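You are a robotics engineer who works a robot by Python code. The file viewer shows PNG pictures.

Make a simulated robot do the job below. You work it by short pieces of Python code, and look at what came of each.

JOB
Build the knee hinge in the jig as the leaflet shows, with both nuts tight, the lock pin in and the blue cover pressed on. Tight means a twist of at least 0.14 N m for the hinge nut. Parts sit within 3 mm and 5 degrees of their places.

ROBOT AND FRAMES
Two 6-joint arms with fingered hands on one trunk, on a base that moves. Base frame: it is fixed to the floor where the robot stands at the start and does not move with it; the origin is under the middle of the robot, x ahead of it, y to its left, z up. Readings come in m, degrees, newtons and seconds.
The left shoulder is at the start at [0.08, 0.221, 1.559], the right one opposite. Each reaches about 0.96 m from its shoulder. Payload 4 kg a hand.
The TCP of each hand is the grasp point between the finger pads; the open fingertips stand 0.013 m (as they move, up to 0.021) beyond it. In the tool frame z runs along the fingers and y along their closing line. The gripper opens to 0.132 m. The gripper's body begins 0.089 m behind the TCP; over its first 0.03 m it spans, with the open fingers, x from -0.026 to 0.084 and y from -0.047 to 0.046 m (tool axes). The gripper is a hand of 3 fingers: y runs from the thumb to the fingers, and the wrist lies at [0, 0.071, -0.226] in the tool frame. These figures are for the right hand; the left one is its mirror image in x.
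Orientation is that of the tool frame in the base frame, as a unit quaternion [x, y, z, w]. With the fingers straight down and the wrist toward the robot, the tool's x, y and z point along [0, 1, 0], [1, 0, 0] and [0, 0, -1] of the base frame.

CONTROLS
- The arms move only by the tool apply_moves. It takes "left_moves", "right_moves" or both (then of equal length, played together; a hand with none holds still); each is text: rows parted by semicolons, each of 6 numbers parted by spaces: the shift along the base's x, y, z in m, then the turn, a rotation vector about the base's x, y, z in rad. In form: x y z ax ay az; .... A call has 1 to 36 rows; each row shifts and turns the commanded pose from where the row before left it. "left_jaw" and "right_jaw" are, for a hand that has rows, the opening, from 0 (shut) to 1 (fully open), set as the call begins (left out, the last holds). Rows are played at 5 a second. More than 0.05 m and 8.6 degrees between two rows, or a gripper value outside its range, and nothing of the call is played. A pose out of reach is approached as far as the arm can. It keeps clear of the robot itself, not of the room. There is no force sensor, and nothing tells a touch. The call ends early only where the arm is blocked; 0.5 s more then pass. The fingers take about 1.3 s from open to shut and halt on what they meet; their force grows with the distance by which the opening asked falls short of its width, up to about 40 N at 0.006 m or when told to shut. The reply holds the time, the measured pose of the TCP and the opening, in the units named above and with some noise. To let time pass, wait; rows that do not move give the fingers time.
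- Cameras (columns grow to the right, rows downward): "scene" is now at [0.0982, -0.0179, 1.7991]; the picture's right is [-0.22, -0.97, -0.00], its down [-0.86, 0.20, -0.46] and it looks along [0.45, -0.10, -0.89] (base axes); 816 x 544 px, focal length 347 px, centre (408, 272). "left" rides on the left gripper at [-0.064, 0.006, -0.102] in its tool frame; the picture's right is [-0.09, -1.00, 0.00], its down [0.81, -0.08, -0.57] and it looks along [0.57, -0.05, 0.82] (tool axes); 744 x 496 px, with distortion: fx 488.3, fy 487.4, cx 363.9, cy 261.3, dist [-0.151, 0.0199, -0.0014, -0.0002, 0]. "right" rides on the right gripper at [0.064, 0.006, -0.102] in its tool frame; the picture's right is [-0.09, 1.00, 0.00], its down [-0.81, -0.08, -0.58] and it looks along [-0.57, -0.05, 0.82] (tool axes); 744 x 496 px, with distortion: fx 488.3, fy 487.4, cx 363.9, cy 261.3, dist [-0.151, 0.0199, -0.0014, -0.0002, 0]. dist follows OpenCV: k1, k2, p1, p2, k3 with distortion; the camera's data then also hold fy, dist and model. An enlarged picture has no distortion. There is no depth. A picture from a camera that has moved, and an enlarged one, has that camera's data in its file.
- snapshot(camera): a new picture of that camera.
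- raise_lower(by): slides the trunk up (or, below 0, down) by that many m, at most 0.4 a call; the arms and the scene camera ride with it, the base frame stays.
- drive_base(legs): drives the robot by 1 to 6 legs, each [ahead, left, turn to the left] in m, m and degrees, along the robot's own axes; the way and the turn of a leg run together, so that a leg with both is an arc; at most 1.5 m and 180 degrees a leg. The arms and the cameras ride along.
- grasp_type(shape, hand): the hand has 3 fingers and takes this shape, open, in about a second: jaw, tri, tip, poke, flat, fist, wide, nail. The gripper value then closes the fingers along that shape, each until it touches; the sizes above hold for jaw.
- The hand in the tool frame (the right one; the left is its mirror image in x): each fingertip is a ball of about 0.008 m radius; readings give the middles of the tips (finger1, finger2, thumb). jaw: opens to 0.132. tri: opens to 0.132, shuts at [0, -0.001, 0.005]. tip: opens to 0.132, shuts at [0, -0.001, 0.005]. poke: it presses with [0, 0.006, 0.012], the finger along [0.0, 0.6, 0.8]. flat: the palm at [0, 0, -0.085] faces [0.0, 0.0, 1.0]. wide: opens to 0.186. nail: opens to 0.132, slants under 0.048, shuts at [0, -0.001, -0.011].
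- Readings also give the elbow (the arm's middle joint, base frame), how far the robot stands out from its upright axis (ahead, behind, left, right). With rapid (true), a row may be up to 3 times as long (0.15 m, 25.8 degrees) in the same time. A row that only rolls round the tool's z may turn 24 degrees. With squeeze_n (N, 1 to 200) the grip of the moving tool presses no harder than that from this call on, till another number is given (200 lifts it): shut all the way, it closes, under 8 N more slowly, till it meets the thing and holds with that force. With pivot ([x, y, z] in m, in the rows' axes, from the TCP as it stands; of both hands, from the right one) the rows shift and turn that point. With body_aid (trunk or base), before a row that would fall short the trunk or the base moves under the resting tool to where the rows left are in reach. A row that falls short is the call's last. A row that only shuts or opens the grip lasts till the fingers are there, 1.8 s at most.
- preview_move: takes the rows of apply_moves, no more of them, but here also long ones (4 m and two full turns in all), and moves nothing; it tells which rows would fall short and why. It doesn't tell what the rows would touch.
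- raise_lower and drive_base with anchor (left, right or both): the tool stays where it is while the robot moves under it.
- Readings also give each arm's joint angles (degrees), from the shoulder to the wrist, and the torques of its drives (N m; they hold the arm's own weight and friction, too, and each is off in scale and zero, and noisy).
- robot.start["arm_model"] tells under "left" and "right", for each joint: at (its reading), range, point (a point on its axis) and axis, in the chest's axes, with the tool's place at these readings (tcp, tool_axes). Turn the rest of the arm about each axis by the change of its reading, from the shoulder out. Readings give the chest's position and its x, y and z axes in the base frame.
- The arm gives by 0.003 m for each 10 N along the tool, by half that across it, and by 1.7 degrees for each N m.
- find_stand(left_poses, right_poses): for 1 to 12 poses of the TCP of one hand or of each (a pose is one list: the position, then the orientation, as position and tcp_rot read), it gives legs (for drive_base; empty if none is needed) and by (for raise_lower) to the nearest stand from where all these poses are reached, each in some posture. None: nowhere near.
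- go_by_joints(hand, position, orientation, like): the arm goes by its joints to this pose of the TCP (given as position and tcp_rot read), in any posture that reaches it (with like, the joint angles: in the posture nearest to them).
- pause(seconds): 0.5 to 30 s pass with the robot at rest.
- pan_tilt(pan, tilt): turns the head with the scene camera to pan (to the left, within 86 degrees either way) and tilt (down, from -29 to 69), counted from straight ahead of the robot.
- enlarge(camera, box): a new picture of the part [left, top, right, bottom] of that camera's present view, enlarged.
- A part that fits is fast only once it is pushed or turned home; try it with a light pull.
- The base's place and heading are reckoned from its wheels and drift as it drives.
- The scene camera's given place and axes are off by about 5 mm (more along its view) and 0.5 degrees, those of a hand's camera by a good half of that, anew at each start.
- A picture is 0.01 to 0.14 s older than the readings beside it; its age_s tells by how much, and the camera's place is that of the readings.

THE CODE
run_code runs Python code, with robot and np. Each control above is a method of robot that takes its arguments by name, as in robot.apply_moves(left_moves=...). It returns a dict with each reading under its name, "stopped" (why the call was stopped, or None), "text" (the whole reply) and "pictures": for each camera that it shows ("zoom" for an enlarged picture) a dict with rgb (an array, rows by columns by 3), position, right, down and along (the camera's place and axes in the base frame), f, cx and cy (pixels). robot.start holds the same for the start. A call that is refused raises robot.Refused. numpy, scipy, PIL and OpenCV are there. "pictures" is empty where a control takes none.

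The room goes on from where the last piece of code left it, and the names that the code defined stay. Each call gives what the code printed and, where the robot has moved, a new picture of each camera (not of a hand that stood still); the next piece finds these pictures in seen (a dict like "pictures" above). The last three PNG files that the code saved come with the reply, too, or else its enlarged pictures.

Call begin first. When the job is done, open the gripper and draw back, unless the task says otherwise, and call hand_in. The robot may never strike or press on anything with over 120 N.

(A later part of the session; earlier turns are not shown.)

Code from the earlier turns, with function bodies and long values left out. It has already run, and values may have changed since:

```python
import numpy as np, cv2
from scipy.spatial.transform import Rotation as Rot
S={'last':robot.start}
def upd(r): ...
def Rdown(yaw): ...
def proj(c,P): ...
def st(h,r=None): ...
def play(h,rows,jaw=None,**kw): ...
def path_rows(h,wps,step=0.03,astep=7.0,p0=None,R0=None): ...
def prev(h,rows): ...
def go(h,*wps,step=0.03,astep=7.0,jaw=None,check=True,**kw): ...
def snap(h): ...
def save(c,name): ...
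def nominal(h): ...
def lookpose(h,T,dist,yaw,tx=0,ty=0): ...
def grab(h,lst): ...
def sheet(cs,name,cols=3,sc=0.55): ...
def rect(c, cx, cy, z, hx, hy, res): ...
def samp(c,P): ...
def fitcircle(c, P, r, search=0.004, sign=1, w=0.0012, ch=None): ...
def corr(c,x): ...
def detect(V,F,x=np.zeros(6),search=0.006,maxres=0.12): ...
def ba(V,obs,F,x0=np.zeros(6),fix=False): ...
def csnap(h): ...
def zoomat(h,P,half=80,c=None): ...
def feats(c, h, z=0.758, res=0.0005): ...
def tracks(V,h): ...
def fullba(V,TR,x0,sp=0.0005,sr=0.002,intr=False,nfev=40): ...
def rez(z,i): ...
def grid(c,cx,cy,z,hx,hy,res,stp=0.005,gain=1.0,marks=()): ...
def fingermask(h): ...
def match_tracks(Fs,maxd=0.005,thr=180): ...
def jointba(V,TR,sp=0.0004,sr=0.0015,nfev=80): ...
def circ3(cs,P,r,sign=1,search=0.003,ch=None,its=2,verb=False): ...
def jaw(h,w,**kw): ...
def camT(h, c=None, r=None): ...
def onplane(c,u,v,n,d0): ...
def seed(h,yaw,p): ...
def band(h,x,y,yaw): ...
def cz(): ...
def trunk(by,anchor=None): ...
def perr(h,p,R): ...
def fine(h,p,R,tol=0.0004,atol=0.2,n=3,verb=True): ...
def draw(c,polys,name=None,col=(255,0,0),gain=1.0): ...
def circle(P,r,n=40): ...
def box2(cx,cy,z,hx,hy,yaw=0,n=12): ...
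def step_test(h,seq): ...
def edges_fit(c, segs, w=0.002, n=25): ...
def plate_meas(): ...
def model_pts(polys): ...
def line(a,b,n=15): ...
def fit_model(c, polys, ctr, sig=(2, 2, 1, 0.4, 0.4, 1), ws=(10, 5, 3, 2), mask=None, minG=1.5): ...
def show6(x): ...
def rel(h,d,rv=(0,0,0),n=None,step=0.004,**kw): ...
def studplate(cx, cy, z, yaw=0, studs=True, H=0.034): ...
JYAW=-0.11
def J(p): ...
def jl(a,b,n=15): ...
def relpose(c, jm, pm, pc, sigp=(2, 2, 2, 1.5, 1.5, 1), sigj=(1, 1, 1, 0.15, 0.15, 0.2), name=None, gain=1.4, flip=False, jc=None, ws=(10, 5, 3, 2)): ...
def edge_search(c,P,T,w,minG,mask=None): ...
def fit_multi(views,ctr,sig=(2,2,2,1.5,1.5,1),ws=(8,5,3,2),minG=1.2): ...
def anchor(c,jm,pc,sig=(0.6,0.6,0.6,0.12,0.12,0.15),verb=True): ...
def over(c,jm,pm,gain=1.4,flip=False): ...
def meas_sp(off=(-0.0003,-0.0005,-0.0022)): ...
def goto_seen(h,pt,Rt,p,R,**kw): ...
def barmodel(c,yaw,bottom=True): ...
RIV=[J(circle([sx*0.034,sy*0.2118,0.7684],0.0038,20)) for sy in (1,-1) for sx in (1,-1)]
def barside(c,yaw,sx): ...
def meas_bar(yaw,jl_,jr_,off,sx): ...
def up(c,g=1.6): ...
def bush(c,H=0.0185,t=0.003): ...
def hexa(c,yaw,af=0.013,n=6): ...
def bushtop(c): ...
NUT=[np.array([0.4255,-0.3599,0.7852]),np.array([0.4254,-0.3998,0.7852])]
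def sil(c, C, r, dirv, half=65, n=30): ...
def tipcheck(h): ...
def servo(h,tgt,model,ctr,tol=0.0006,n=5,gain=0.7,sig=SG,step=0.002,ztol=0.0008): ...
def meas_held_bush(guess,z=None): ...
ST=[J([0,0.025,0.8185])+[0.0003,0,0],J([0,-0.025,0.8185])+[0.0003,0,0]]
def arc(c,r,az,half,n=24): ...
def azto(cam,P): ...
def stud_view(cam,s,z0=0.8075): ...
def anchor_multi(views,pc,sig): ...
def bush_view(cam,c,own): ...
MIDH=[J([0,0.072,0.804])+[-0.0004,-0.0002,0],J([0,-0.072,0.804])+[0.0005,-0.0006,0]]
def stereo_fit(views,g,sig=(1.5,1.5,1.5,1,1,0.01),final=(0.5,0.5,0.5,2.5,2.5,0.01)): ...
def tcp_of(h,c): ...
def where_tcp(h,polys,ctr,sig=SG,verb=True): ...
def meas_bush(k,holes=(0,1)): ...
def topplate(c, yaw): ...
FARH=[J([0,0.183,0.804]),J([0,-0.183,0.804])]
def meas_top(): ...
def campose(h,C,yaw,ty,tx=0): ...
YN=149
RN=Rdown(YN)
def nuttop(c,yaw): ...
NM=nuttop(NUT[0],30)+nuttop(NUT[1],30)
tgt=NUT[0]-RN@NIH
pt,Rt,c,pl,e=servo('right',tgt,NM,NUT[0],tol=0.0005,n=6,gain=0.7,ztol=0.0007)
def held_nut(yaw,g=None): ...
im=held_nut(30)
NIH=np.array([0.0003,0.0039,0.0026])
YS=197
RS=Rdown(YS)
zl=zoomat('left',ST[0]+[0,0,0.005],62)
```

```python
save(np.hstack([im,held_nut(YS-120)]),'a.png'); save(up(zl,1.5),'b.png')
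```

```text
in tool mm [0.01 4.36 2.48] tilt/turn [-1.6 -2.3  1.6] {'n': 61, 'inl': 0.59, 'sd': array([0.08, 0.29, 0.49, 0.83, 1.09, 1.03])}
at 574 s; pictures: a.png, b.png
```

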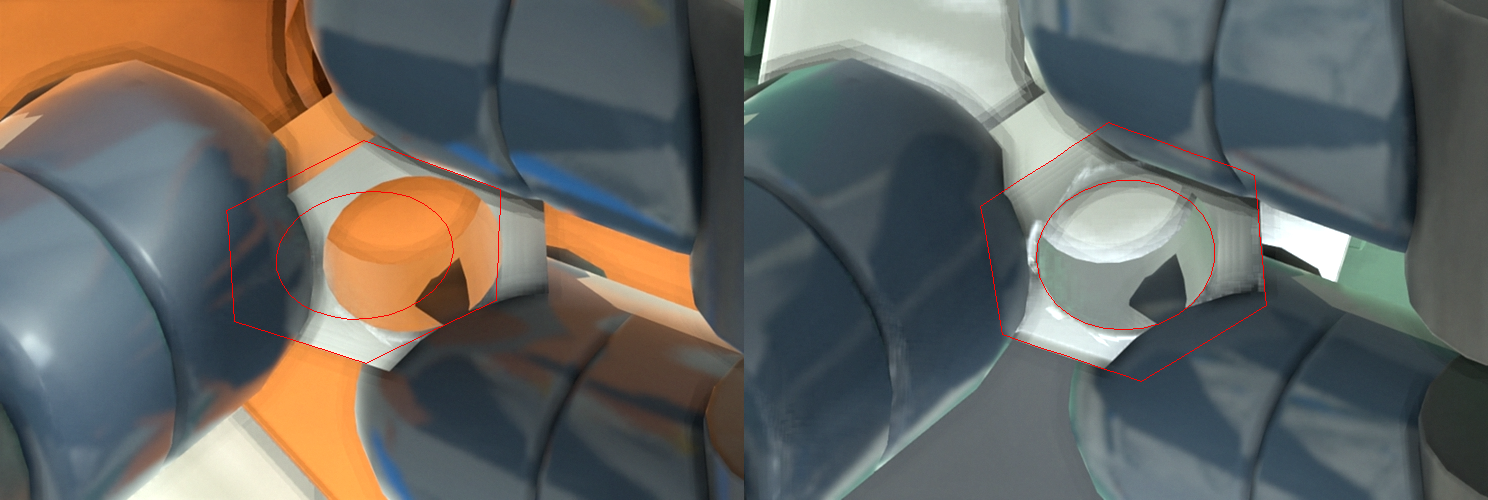

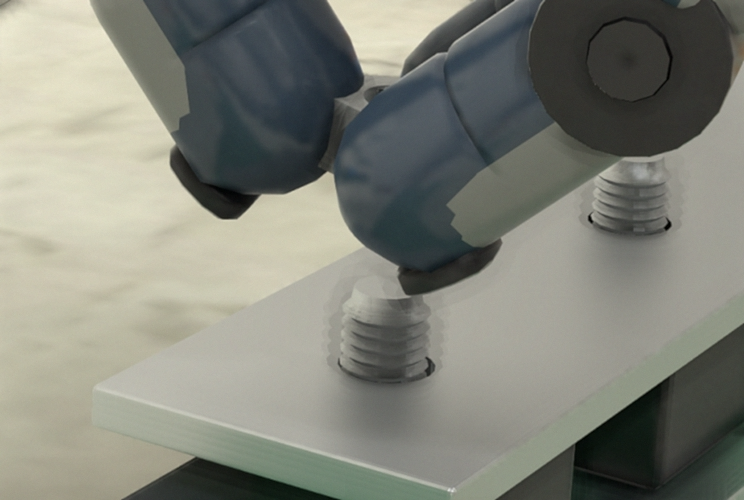

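```python
def nutmodel(P,Rn,cam):
    # P top centre, Rn orientation (flats' normals at 0,60.. of its x axis)
    az=azto(cam,P); d=Rn.T@np.array([np.cos(az),np.sin(az),0]); a=np.arctan2(d[1],d[0])
    pl=[hexa([0,0,0],0,n=8),circle([0,0,0],0.0043,50),arc([0,0,-0.0065],0.0043,a+np.pi,50,20)]
    return [p@Rn.T+P for p in pl]
c=csnap('right'); p,R=tcp_of('right',c); z=zoomat('right',p+R@NIH,62,c)
best=[]
for tx in (0,6,12,18):
  for y in (0.004,0.005):
    P=p+R@np.array([0.0,y,0.0028]); Rn=Rot.from_rotvec(R[:,0]*np.radians(tx)).as_matrix()@Rot.from_euler('z',YS,degrees=True).as_matrix()
    m=nutmodel(P,Rn,z); x,tf,info=fit_multi([(z,m)],P,sig=(1,1,0.5,5,5,4),ws=(5,3,2,2))
    ax=Rot.from_rotvec(x[3:]).as_matrix()@Rn[:,2]; best.append((info['inl']*info['n'],tf(m),(R.T@(P+x[:3]-p)*1000).round(2),np.degrees(R.T@ax).round(1)))
    print(tx,y,best[-1][0],best[-1][2:],)
b=max(best,key=lambda t:t[0]); save(np.hstack([draw(z,[],gain=1.6),draw(z,b[1],gain=1.6)]),'a.png')
```

```text
0 0.004 62.22 (array([0.  , 4.48, 2.74]), array([  0.8,   6.5, -56.9]))
0 0.005 69.3 (array([0.04, 4.5 , 2.76]), array([  1.1,   6.7, -56.9]))
6 0.004 64.0 (array([0.05, 4.53, 2.73]), array([  1. ,   7. , -56.9]))
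6 0.005 67.0 (array([0.07, 4.53, 2.73]), array([  1.1,   7. , -56.9]))
12 0.004 63.63 (array([0.  , 4.49, 2.76]), array([  0.8,   6.7, -56.9]))
12 0.005 71.39999999999999 (array([0.06, 4.5 , 2.72]), array([  1. ,   6.8, -56.9]))
18 0.004 48.0 (array([0.22, 4.4 , 2.75]), array([ -1.7,  10.9, -56.2]))
18 0.005 63.36 (array([0.04, 4.54, 2.78]), array([  1.1,   7.2, -56.8]))
at 574 s; pictures: a.png
```

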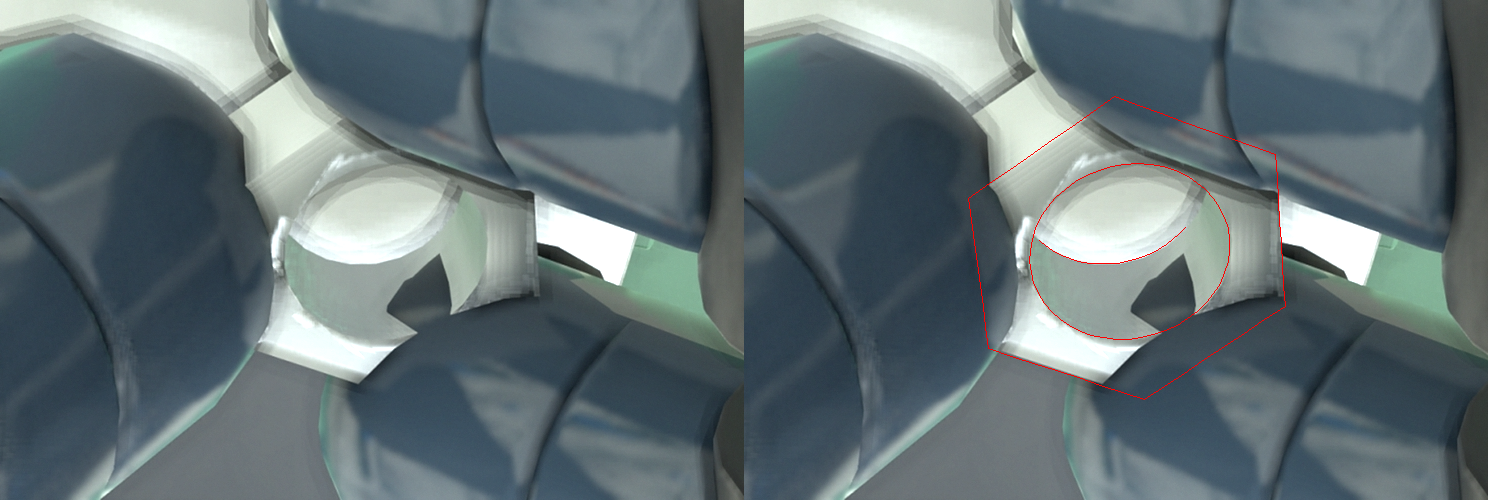

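```python
TPJ=topplate(J([0.0002,-0.0227,0.811]),JYAW)
def AR(k):
    return [circle(ST[1-k],0.003,40),TPJ[0],TPJ[3],circle(MIDH[0],0.0042,30),circle(FARH[0],0.0042,20),circle(FARH[1],0.0042,20)]+RIV+[jl([s*0.0415,-0.2,0.768],[s*0.0415,0.2,0.768],80) for s in (1,-1)]
def occl(c,h,polys,r=None):
    # drops the model points hidden by the hand's own fingers (dark and near the known finger lines)
    r=r or S['last']; p,R=tcp_of(h,c); T=np.array(r[h+'_fingertips']); m=np.zeros(c['rgb'].shape[:2],np.uint8)
    for k in range(3):
        t=T[k]; s=1 if k<2 else -1
        ch=[t,t+([0,0.016,-0.012] if k<2 else [0,-0.010,-0.019]),np.array([t[0],s*(0.044+abs(t[1])*0.42),-0.042]),np.array([t[0],s*0.045,-0.075])]
        for a,b in zip(ch[:-1],ch[1:]):
            for u in np.linspace(0,1,12):
                Q=p+R@(a+(b-a)*u); uv=proj(c,Q); d=(Q-c['position'])@c['along']
                if np.isfinite(uv).all() and abs(uv).max()<5000: cv2.circle(m,(int(uv[0]),int(uv[1])),int(c['f']*0.0125/max(d,0.03)),255,-1)
    out=[]; H,W=m.shape
    for pl in polys:
        pl=np.array(pl); uv=proj(c,pl); ok=(uv[:,0]>0)&(uv[:,0]<W-1)&(uv[:,1]>0)&(uv[:,1]<H-1)&((pl-c['position'])@c['along']>0.6*np.linalg.norm(pl-c['position'],axis=1))
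        ok[ok]=m[uv[ok,1].astype(int),uv[ok,0].astype(int)]==0
        idx=np.flatnonzero(ok)
        for g in np.split(idx,np.flatnonzero(np.diff(idx)>1)+1):
            if len(g)>2: out.append(pl[g])
    return out
def hand_at_jig(k,h='right',name=None,extra=()):
    upd(robot.pause(seconds=0.5)); c=csnap(h); m=occl(c,h,AR(k)+list(extra)); c=anchor(c,m,ST[k],sig=(0.8,0.8,0.8,0.12,0.12,0.15))
    if name: draw(c,m,name,gain=1.6)
    return (*tcp_of(h,c),c)
NB=np.array([-0.00007,0.00373,0.00918])
def nut_vs_stud(k):
    p,R,c=hand_at_jig(k,name='b.png'); e=p+R@NB-ST[k]; print('nut bottom - stud top mm',(e*1000).round(2),'tcp',p); 
    zl=zoomat('left',ST[k]+[0,0,0.003],62); zr=zoomat('right',p+R@NIH,62); save(np.hstack([draw(zr,[],gain=1.6),up(zl,1.5)]),'a.png'); return e
e=nut_vs_stud(0)
rel('right',[-e[0],-e[1],0.002-e[2]],step=0.001); e=nut_vs_stud(0)
```

```text
cam fix mm [1.08 1.72 0.02] deg [-0.09 -0.1   0.08] 166 0.89
nut bottom - stud top mm [-1.23  0.16 11.85] tcp [0.4587 0.0278 0.8396]
 cam fix mm [ 0.13  0.29 -0.19] deg [-0.13 -0.14  0.05] 190 0.92
nut bottom - stud top mm [0.48 0.34 1.2 ] tcp [0.4605 0.028  0.8289]
at 577 s; pictures: scene, right, b.png, a.png
```

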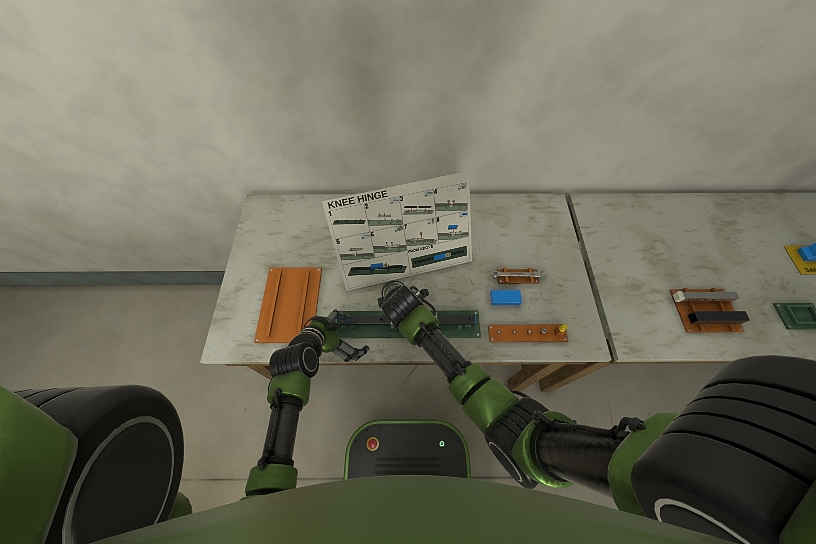

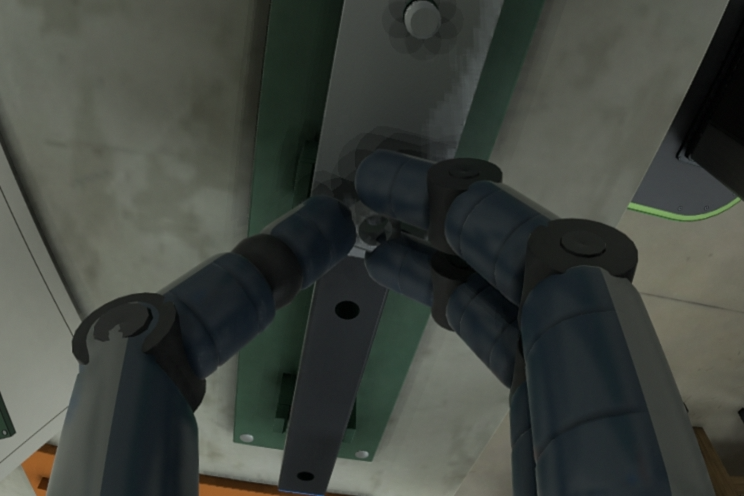

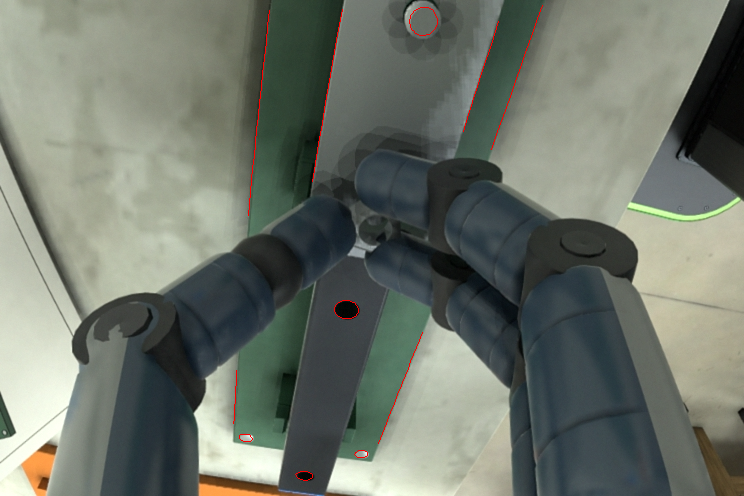

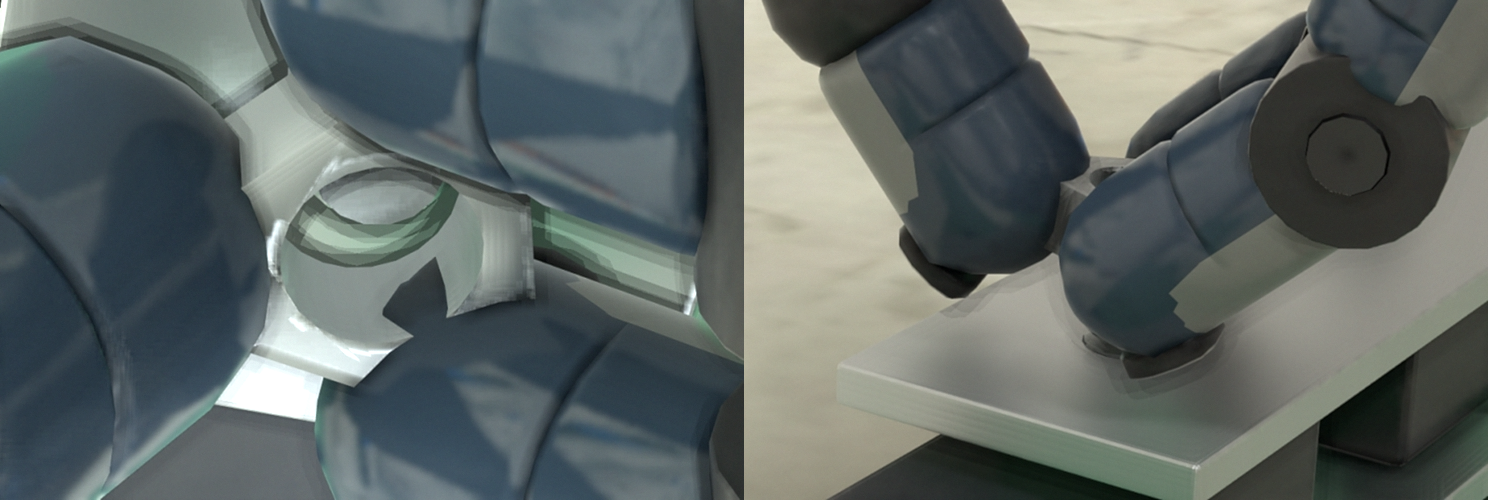

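```python
rel('right',[-0.0005,-0.0002,-0.0032],n=6); e=nut_vs_stud(0); print(S['last']['right_fingertips'],S['last']['right_joint torques'])
```

```text
cam fix mm [-0.07  0.53 -0.29] deg [-0.09 -0.11 -0.02] 191 0.88
nut bottom - stud top mm [ 0.18  0.26 -1.84] tcp [0.4602 0.0279 0.8259]
[[0.0124, 0.007, 0.005], [-0.0117, 0.0082, 0.0055], [0.0003, -0.0101, 0.0043]] [-0.92, 9.78, -0.55, 8.41, 0.07, 0.26, 0.14]
at 579 s; pictures: scene, right, b.png, a.png
```

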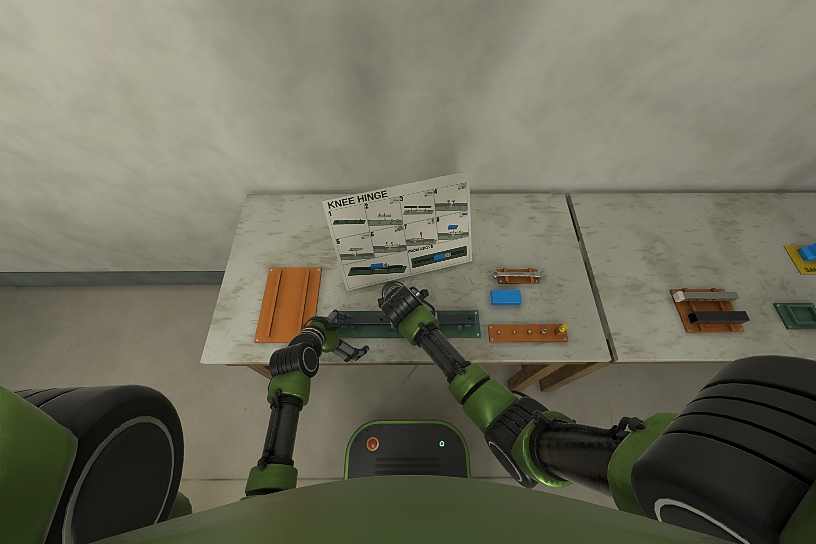

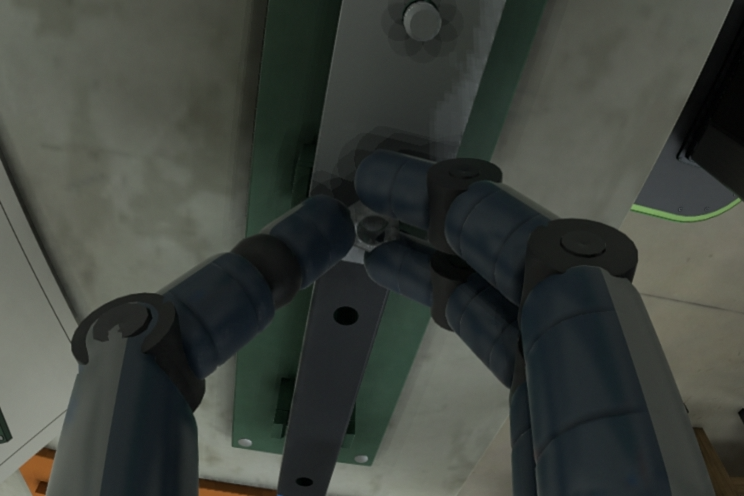

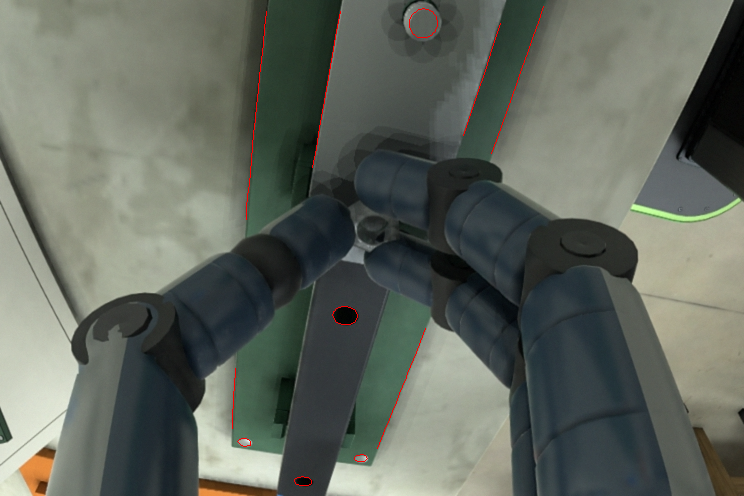

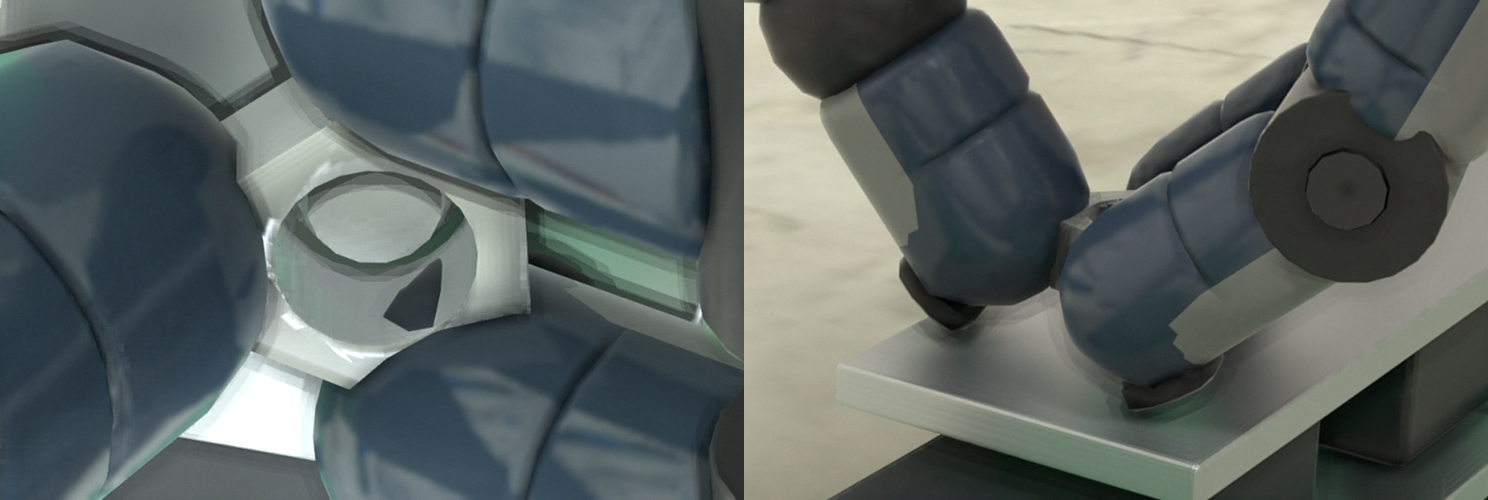

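```python
OBS2=lookpose('left',[0.456,0.01,0.818],0.34,-155,0,38); print(OBS2[0])
go('left',OBS2)
def spin(h,deg,axis_xy,dz=0,astep=7.5,p0=None,check=True,**kw):
    # turns the tool about the vertical line through axis_xy
    p=np.array(p0); n=int(np.ceil(abs(deg)/astep)); rows=[]; a=np.radians(deg)/n; Rz=Rot.from_rotvec([0,0,a]).as_matrix(); c=np.array([axis_xy[0],axis_xy[1],p[2]]); v=p-c
    for i in range(n):
        v2=Rz@v; rows.append(np.r_[v2-v+[0,0,dz/n],0,0,a]); v=v2
    for i in range(0,n,36):
        if check:
            ok,t=prev(h,rows[i:i+36])
            if not ok: print('NOT MOVED',i,t); S['ok']=False; return
        play(h,rows[i:i+36],**kw)
        if not S['ok']: return
p,R,c=hand_at_jig(0)
spin('right',-90,(p+R@NB)[:2],p0=p,astep=5); st('right')
e=nut_vs_stud(0); print(S['last']['right_fingertips'],S['last']['right_joint torques'])
```

```text
[0.3561 0.1966 0.8767]
NOT MOVED (from row 0): left hand would fall short: row 2, 3 (row 2: joint 6 at its end (1 is at the shoulder); short by 0.022 m and 1.0 degrees; no clear posture reaches the last pose from here; it does with the base 0.071 m ahead and 0.071 to the left; it does with the tool turned by [-11.0, 8.0, -7.0] degrees about the base axes; with body_aid the robot looks for a place from which the rows are in reach)
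left fingertips at the last pose, as now bent (base frame): [[0.528, 0.064, 0.865], [0.529, 0.045, 0.88], [0.625, 0.061, 0.874]]
 cam fix mm [-0.05  0.54 -0.33] deg [-0.09 -0.1  -0.01] 191 0.9
right p [0.4582 0.0232 0.8256] yaw 106.9 z [-0.001 -0.004 -1.   ] w 0.0021 q [-41.4, 17.9, 0.0, 57.8, -36.2, -93.9, -62.3] t 583.7
 cam fix mm [ 0.38  1.85 -0.79] deg [0.05 0.13 0.37] 137 0.82
nut bottom - stud top mm [ 1.07 -1.06 -2.11] tcp [0.4585 0.022  0.8256]
[[0.0124, 0.007, 0.005], [-0.0117, 0.0082, 0.0055], [-0.0003, -0.0106, 0.003]] [-0.39, 14.22, -0.41, 7.8, -0.54, -0.58, 0.04]
at 584 s; pictures: scene, right, b.png, a.png
```

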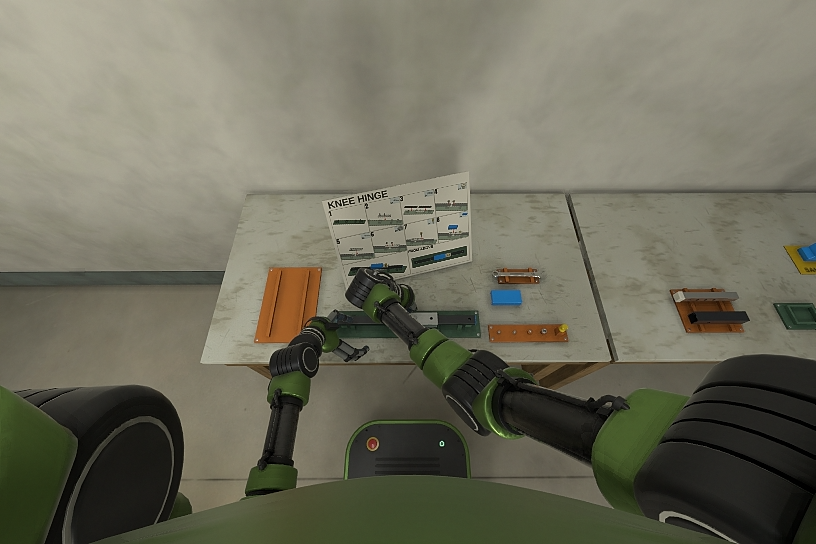

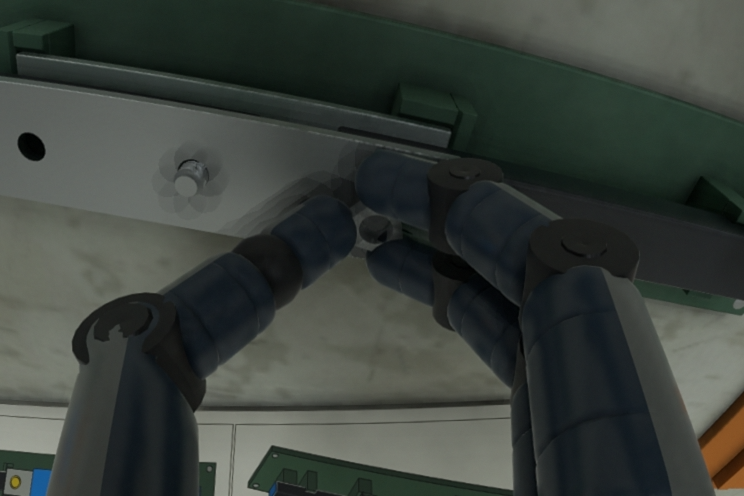

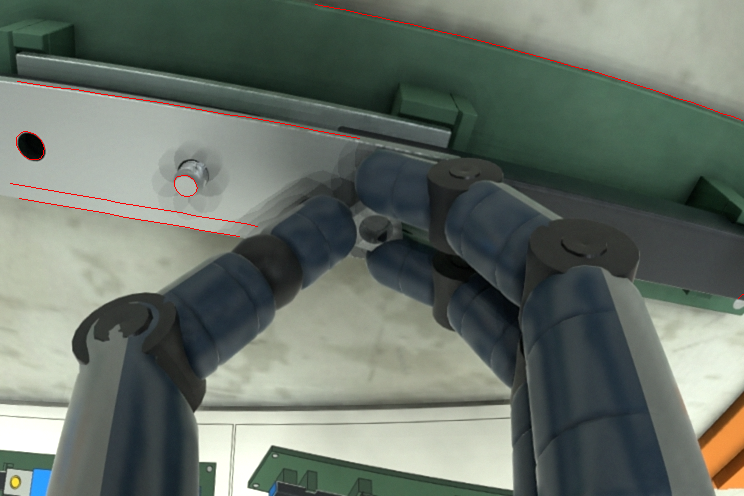

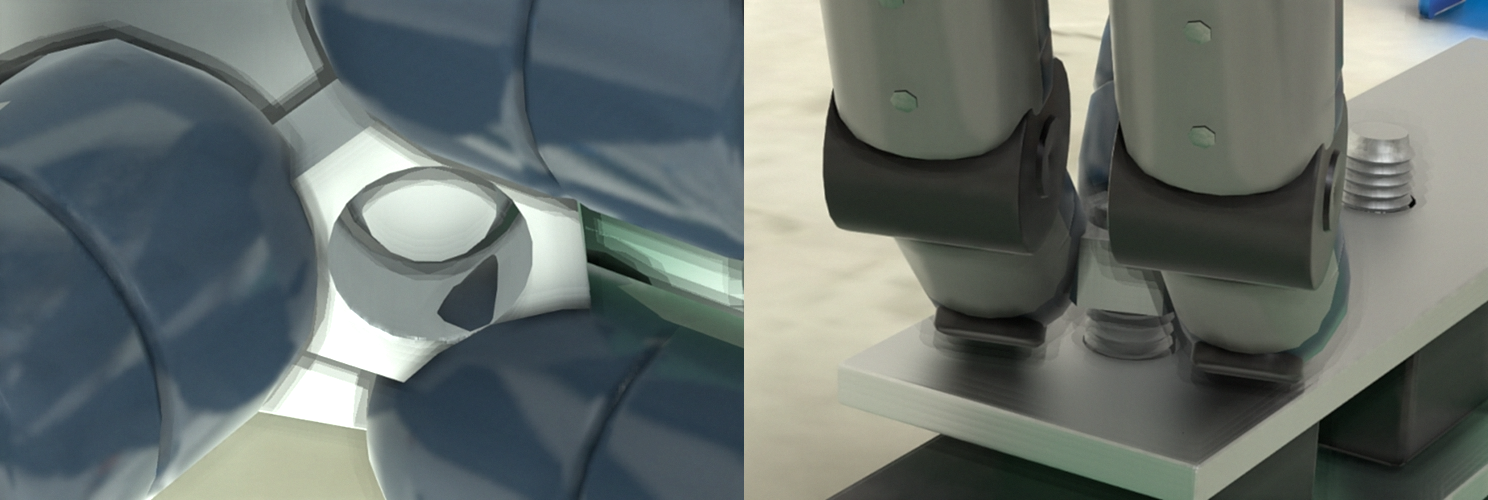

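```python
for yaw,ty,d in [(-145,38,0.33),(-140,38,0.33),(-135,38,0.33),(-130,38,0.33),(-135,30,0.33)]:
    p,R=lookpose('left',[0.456,0.01,0.818],d,yaw,0,ty); ok,t=prev('left',path_rows('left',[(p,R)])); print(yaw,ty,p,ok,t[:150])
    if ok: OBS2=(p,R); break
go('left',OBS2); st('left'); jaw('left',0.05)
upd(robot.pause(seconds=0.5)); zl=zoomat('left',ST[0],62); save(up(zl,1.5),'a.png')
```

```text
-145 38 [0.3311 0.1689 0.8738] True every row is in reach
left fingertips at the last pose, as now bent (base frame): [[0.494, 0.039, 0.862], [0.499, 0.02, 0.877], [0.591, 0.053, 0.871]]
left p [0.3327 0.1698 0.8728] yaw -144.9 z [ 0.358 -0.498 -0.79 ] w 0.0794 q [10.4, -37.6, 0.0, 108.8, 25.8, -20.5, -161.0] t 585.5
at 588 s; pictures: scene, left, a.png
```

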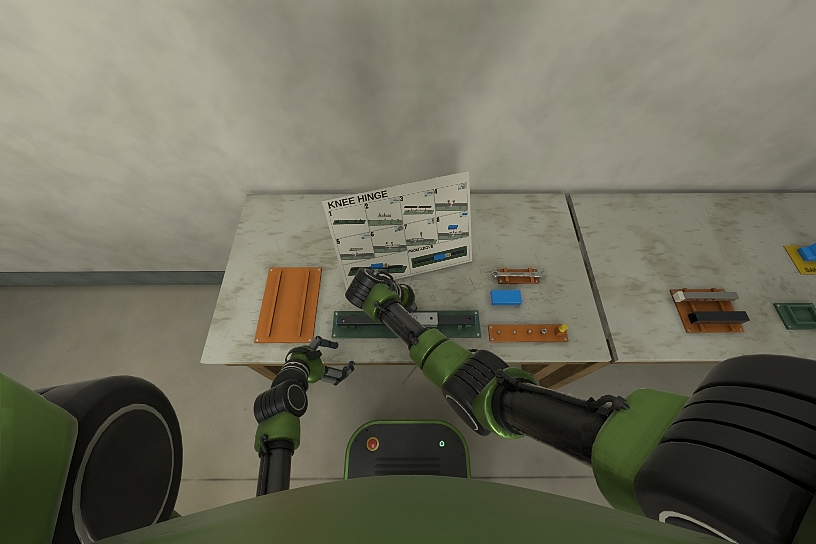

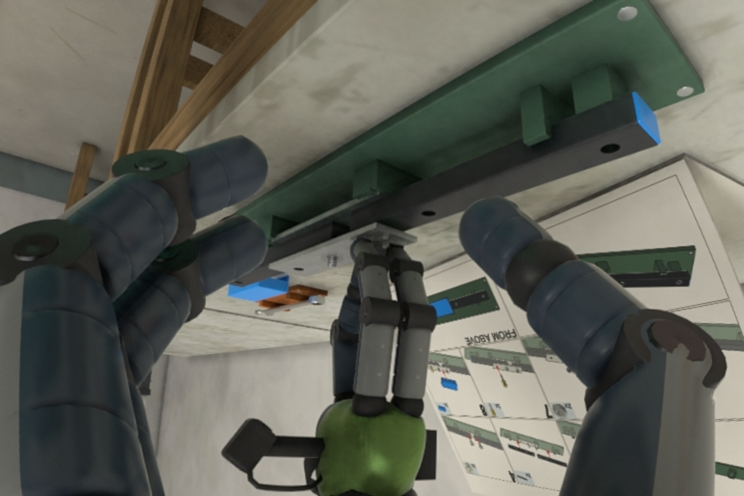

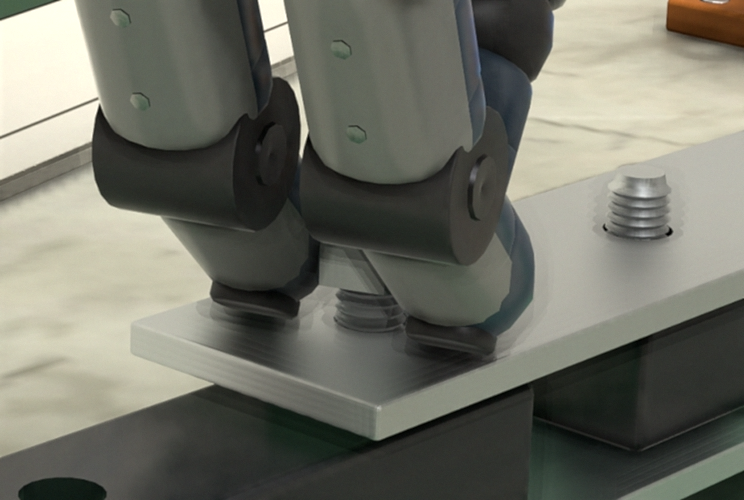

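```python
def nut_in_hand(name=None):
    # the bore's centre in the tool frame, for a level nut whose top is at the given height under the TCP
    c=csnap('right'); p,R=tcp_of('right',c); g=p+R@NIH; z=zoomat('right',g,62,c); m=[circle(g,0.0043,60)]
    x,tf,info=fit_multi([(z,m)],g,sig=(1.5,1.5,0.01,0.01,0.01,0.01),ws=(10,7,5,3,2))
    return R.T@(g+x[:3]-p),draw(z,tf(m),gain=1.6),info['inl']
NIH=np.array([0.0,0.0040,0.0028]); ims=[]
for d in (-80,-80,-80):
    p,R=tcp_of('right',csnap('right'))
    spin('right',d,(p+R@np.array([0,0.0039,0]))[:2],p0=p,astep=5,dz=-0.0001)
    if not S['ok']: break
    upd(robot.pause(seconds=0.5)); st('right'); q,im,inl=nut_in_hand(); print((q*1000).round(2),inl,S['last']['right_fingertips'],S['last']['right_joint torques'])
    zl=zoomat('left',ST[0],62); ims.append(np.hstack([im,up(zl,1.5)]))
save(np.vstack(ims),'a.png')
```

```text
right p [0.4531 0.026  0.8251] yaw 27.0 z [-0.005 -0.002 -1.   ] w 0.0022 q [-32.8, 27.9, 0.0, 42.1, 3.8, -110.0, 5.4] t 592.0
[0.38 4.59 2.8 ] 0.74 [[0.0122, 0.0069, 0.0047], [-0.0117, 0.0082, 0.0055], [-0.0003, -0.0106, 0.003]] [-0.87, 17.4, -0.47, 6.87, 0.24, -0.87, -0.02]
right p [0.4552 0.0293 0.8264] yaw -53.1 z [-0.008  0.01  -1.   ] w 0.0021 q [-24.9, 15.2, 0.0, 61.6, 39.6, -87.7, 72.1] t 596.2
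[0.88 4.81 2.79] 0.53 [[0.0124, 0.0078, 0.0052], [-0.0117, 0.0082, 0.0055], [-0.0003, -0.0106, 0.003]] [-1.56, 12.87, -0.53, 7.6, 0.87, -0.78, 0.13]
right p [0.4594 0.0283 0.8252] yaw -133.2 z [ 0.007  0.003 -1.   ] w 0.0021 q [-31.3, 2.3, 0.0, 78.2, 15.1, -42.1, 156.4] t 600.7
[1.06 4.66 2.8 ] 0.65 [[0.0124, 0.0078, 0.0052], [-0.0116, 0.0073, 0.0048], [-0.0003, -0.0106, 0.003]] [-0.83, 11.37, -0.32, 9.27, 0.3, 0.52, 0.07]
at 601 s; pictures: scene, right, a.png
```

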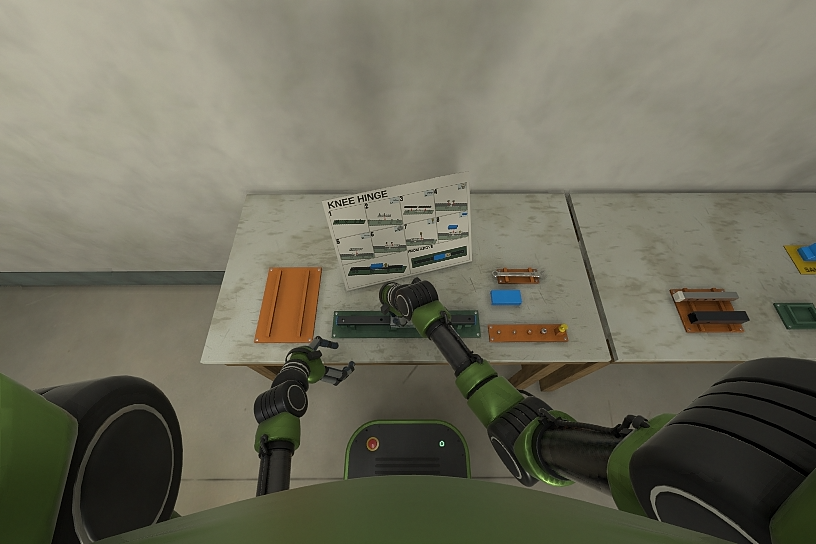

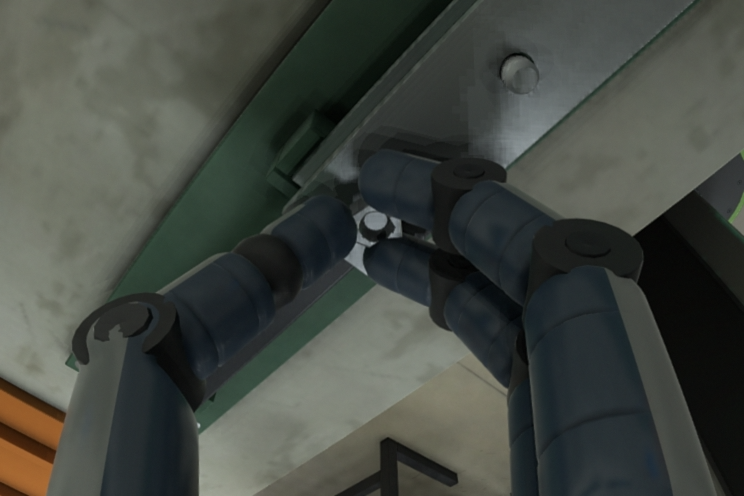

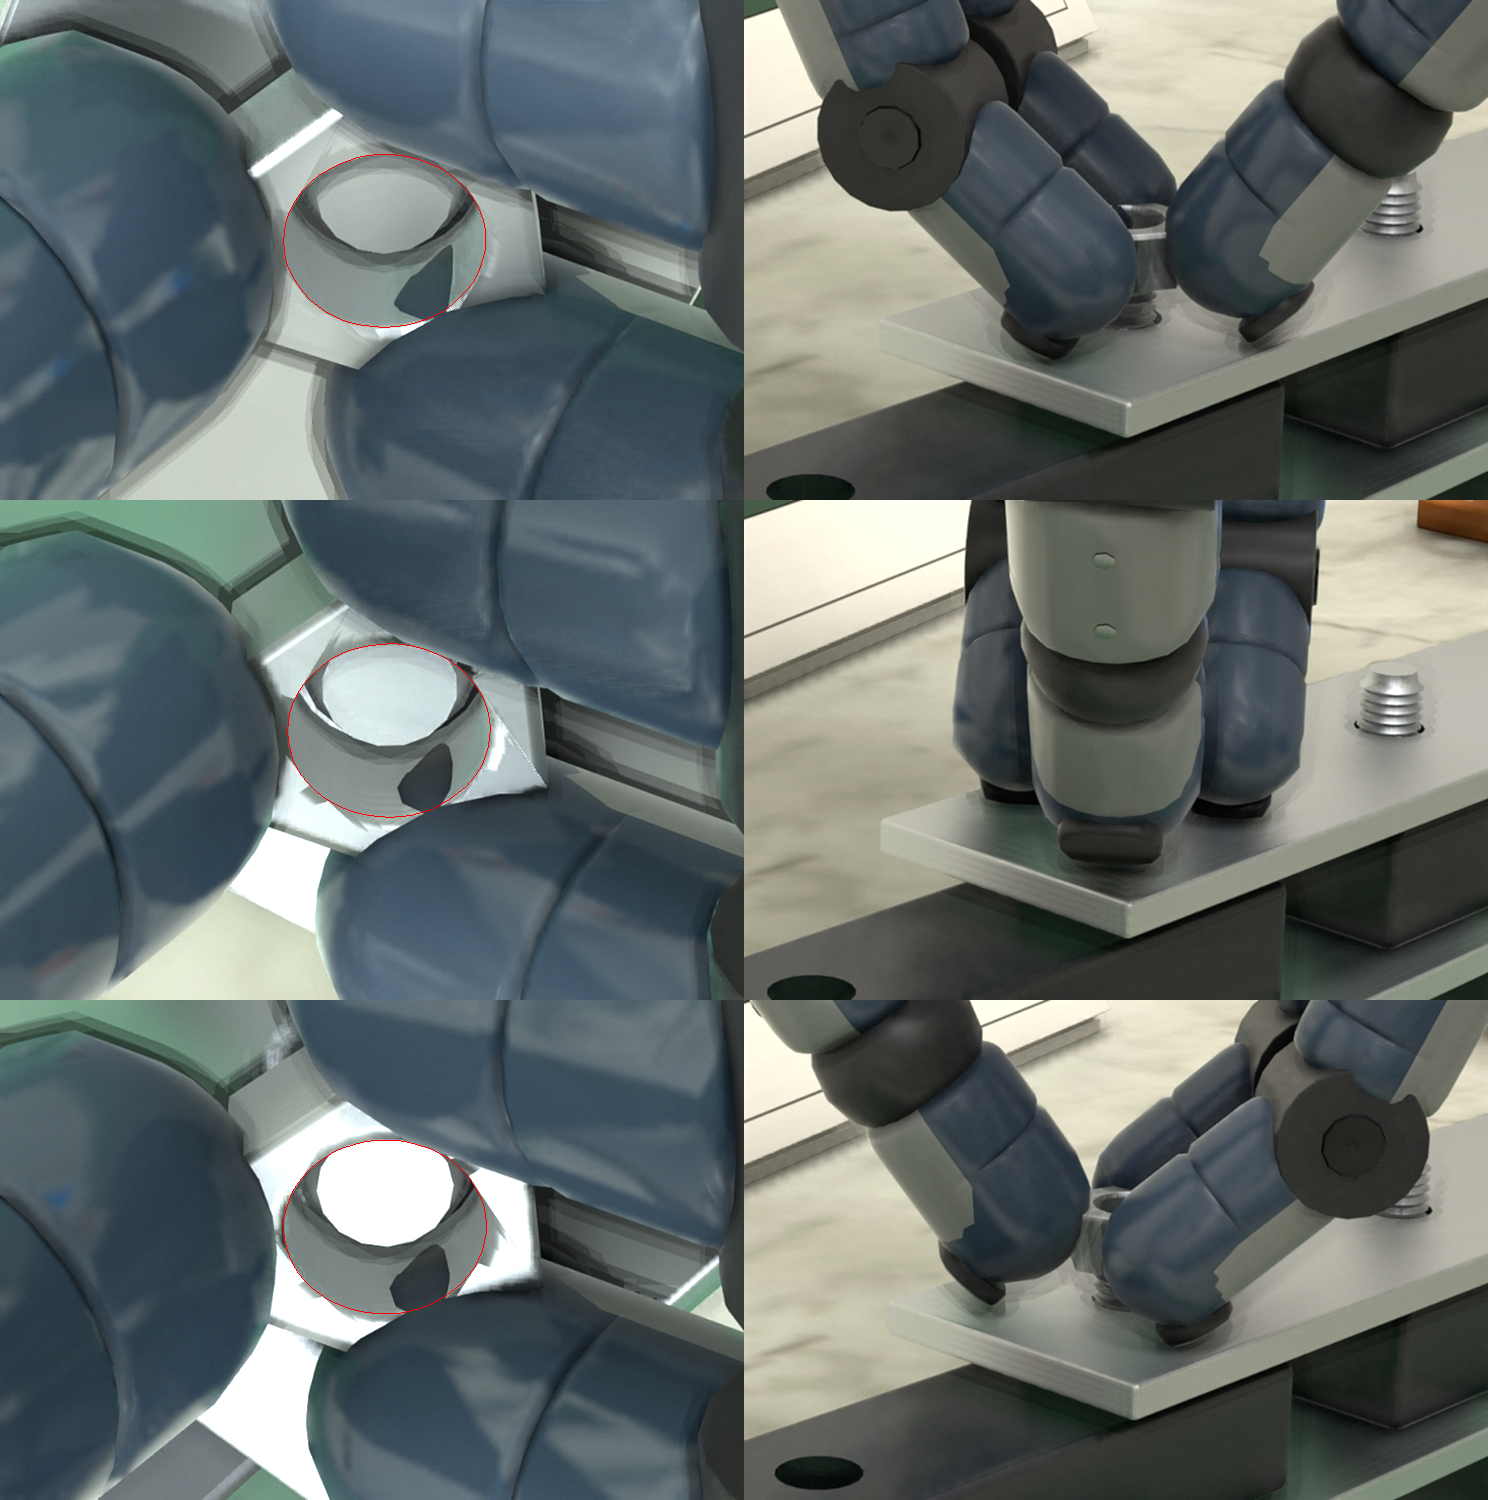

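```python
jaw('right',0.02); rel('right',[0,0,0.016],step=0.004)
def nut_side(cam,xy,zt,yaw):
    az=azto(cam,np.array([xy[0],xy[1],zt])); a=np.radians(yaw+30+60*np.arange(6)); V=np.c_[xy[0]+np.cos(a)*0.013/np.sqrt(3),xy[1]+np.sin(a)*0.013/np.sqrt(3),np.full(6,zt)]; D=np.array([0,0,-0.0065]); pl=[]
    vis=[np.cos(np.radians(yaw+60*(i+1))-az)>0.1 for i in range(6)]
    for i in range(6):
        A,B=V[i],V[(i+1)%6]; pl.append(line(A,B,9))
        if vis[i]: pl.append(line(A+D,B+D,9))
        if vis[i] or vis[i-1]: pl.append(line(A,A+D,7))
    return pl+[circle([xy[0],xy[1],zt],0.0043,24)]
def nut_state(k,zt,yaw,name='a.png'):
    upd(robot.pause(seconds=0.5)); z=zoomat('left',ST[0]*0.65+ST[1]*0.35 if k==0 else ST[0]*0.35+ST[1]*0.65,62)
    al=[TPJ[0],line(J([-0.0178,0.045,0.807]),J([-0.0178,-0.06,0.807]),30),line(J([-0.0178,0.0448,0.807]),J([0.018,0.0448,0.807]),15)]+([circle(ST[1],0.003,24)] if k==0 else [circle(ST[0],0.003,24)])
    z=anchor(z,al,ST[k],sig=(0.8,0.8,0.8,0.12,0.12,0.15),verb=False); best=None
    for dz in (-0.0008,0,0.0008):
        for dy in (-20,0,20):
            m=nut_side(z,ST[k],zt+dz,yaw+dy); P=np.array([ST[k][0],ST[k][1],zt+dz])
            x,tf,info=fit_multi([(z,m)],P,sig=(0.3,0.3,0.7,0.01,0.01,10),ws=(3,2,1.5,1),minG=0.8); s=info['inl']*info['n']/len(model_pts(m)[0])
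            if best is None or s>best[0]: best=(s,P[2]+x[2],yaw+dy+np.degrees(x[5]),tf(m))
    print('nut top z %.4f gap mm %.2f flats at %.1f score %.2f'%(best[1],(best[1]-0.0065-0.811)*1000,best[2]%60,best[0]))
    save(np.hstack([up(z,1.5),over(z,al,best[3],1.5,flip=True)]),name); return best[1],best[2]%60
zt,fl=nut_state(0,0.822,47)
```

```text
nut top z 0.8228 gap mm 5.30 flats at 11.3 score 0.56
at 604 s; pictures: scene, right, a.png
```

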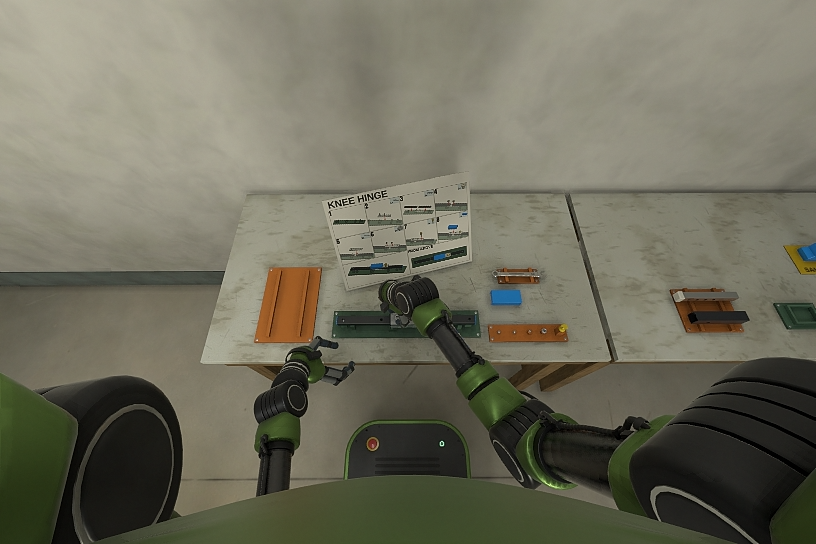

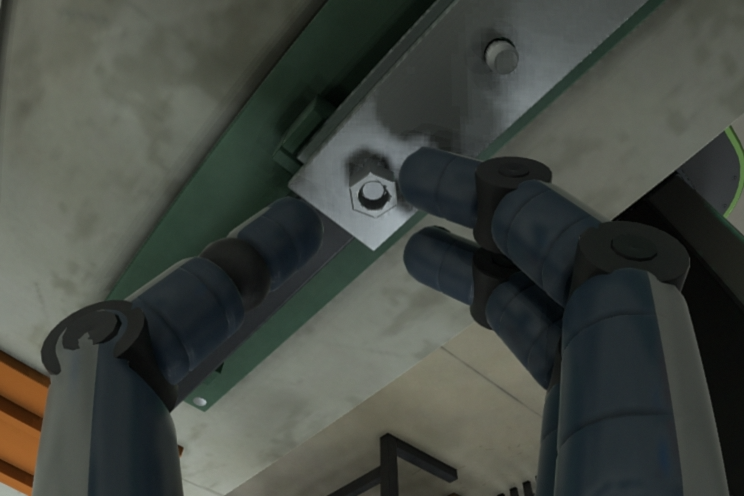

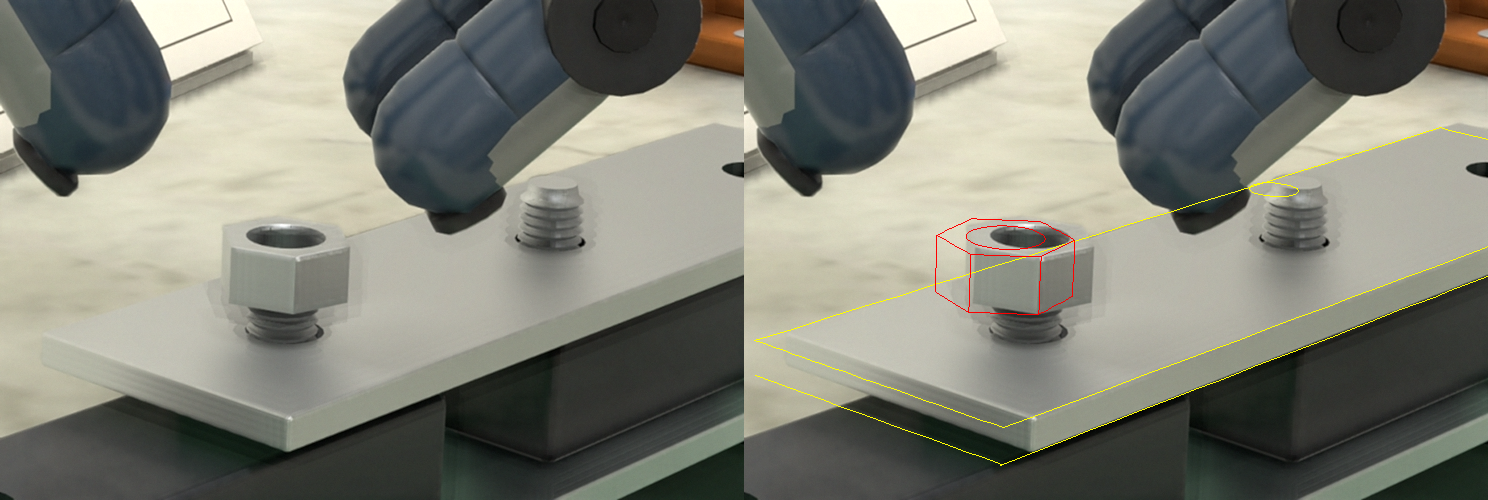

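```python
def shiftcam(c,du,dv,D):
    d=dict(c); d['position']=c['position']-(c['right']*du+c['down']*dv)*D/c['f']; return d
def anchor_search(z,al,pc,rng=45,stp=15):
    D=np.linalg.norm(pc-z['position']); z.setdefault('gray',np.asarray(z['rgb']).astype(np.float32)); best=None
    g=cv2.GaussianBlur(z['gray'],(0,0),1.5); G=np.sqrt(np.sqrt((cv2.Sobel(g,-1,1,0)**2+cv2.Sobel(g,-1,0,1)**2).sum(2))); P,_=model_pts(al); uv=proj(z,P); H,W=G.shape
    k=(uv[:,0]>rng)&(uv[:,0]<W-rng-1)&(uv[:,1]>rng)&(uv[:,1]<H-rng-1); uv=np.round(uv[k]).astype(int)
    sc=np.array([[G[uv[:,1]+dv,uv[:,0]+du].mean() for du in range(-rng,rng+1)] for dv in range(-rng,rng+1)]); dv,du=np.unravel_index(sc.argmax(),sc.shape)
    z2=shiftcam(z,du-rng,dv-rng,D); xj,_,ij=fit_multi([(z2,al)],pc,sig=(0.5,0.5,0.5,0.1,0.1,0.1),ws=(2,1.5,1),minG=0.8)
    Rj=Rot.from_rotvec(xj[3:]).as_matrix(); d=dict(z2); d['position']=Rj.T@(z2['position']-pc-xj[:3])+pc
    for k in ('right','down','along'): d[k]=Rj.T@z2[k]
    return d,(du-rng,dv-rng,ij['inl'])
def nut_state(k,zt,yaw,name='a.png',other=None):
    upd(robot.pause(seconds=0.5)); z=zoomat('left',ST[0]*0.7+ST[1]*0.3 if k==0 else ST[0]*0.3+ST[1]*0.7,62)
    al=[box2(*J([0.0002,-0.0227,0.811]),0.018,0.0675,JYAW,n=40),line(J([-0.0178,0.0448,0.807]),J([-0.0178,-0.09,0.807]),40),line(J([-0.0178,0.0448,0.807]),J([0.018,0.0448,0.807]),25),line(J([-0.0178,0.0448,0.807]),J([-0.0178,0.0448,0.811]),10),circle(ST[1-k],0.003,30),circle(J([0.0002,-0.072,0.811]),0.0042,30)]
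    z,inf=anchor_search(z,al,ST[k]); best=None
    for dz in (-0.0008,0,0.0008):
        for dy in (-20,0,20):
            m=nut_side(z,ST[k],zt+dz,yaw+dy); P=np.array([ST[k][0],ST[k][1],zt+dz])
            x,tf,info=fit_multi([(z,m)],P,sig=(0.2,0.2,0.7,0.01,0.01,10),ws=(3,2,1.5,1),minG=0.8); s=info['inl']*info['n']/len(model_pts(m)[0])
            if best is None or s>best[0]: best=(s,P[2]+x[2],yaw+dy+np.degrees(x[5]),tf(m))
    print(inf,'nut top z %.4f gap mm %.2f flats at %.1f score %.2f'%(best[1],(best[1]-0.0065-0.811)*1000,best[2]%60,best[0]))
    save(np.hstack([up(z,1.5),over(z,al,best[3],1.5,flip=True)]),name); return best[1],best[2]%60
zt,fl=nut_state(0,0.822,47)
```

```text
(np.int64(-11), np.int64(16), 0.8) nut top z 0.8219 gap mm 4.45 flats at 49.7 score 0.95
at 605 s; pictures: scene, a.png
```

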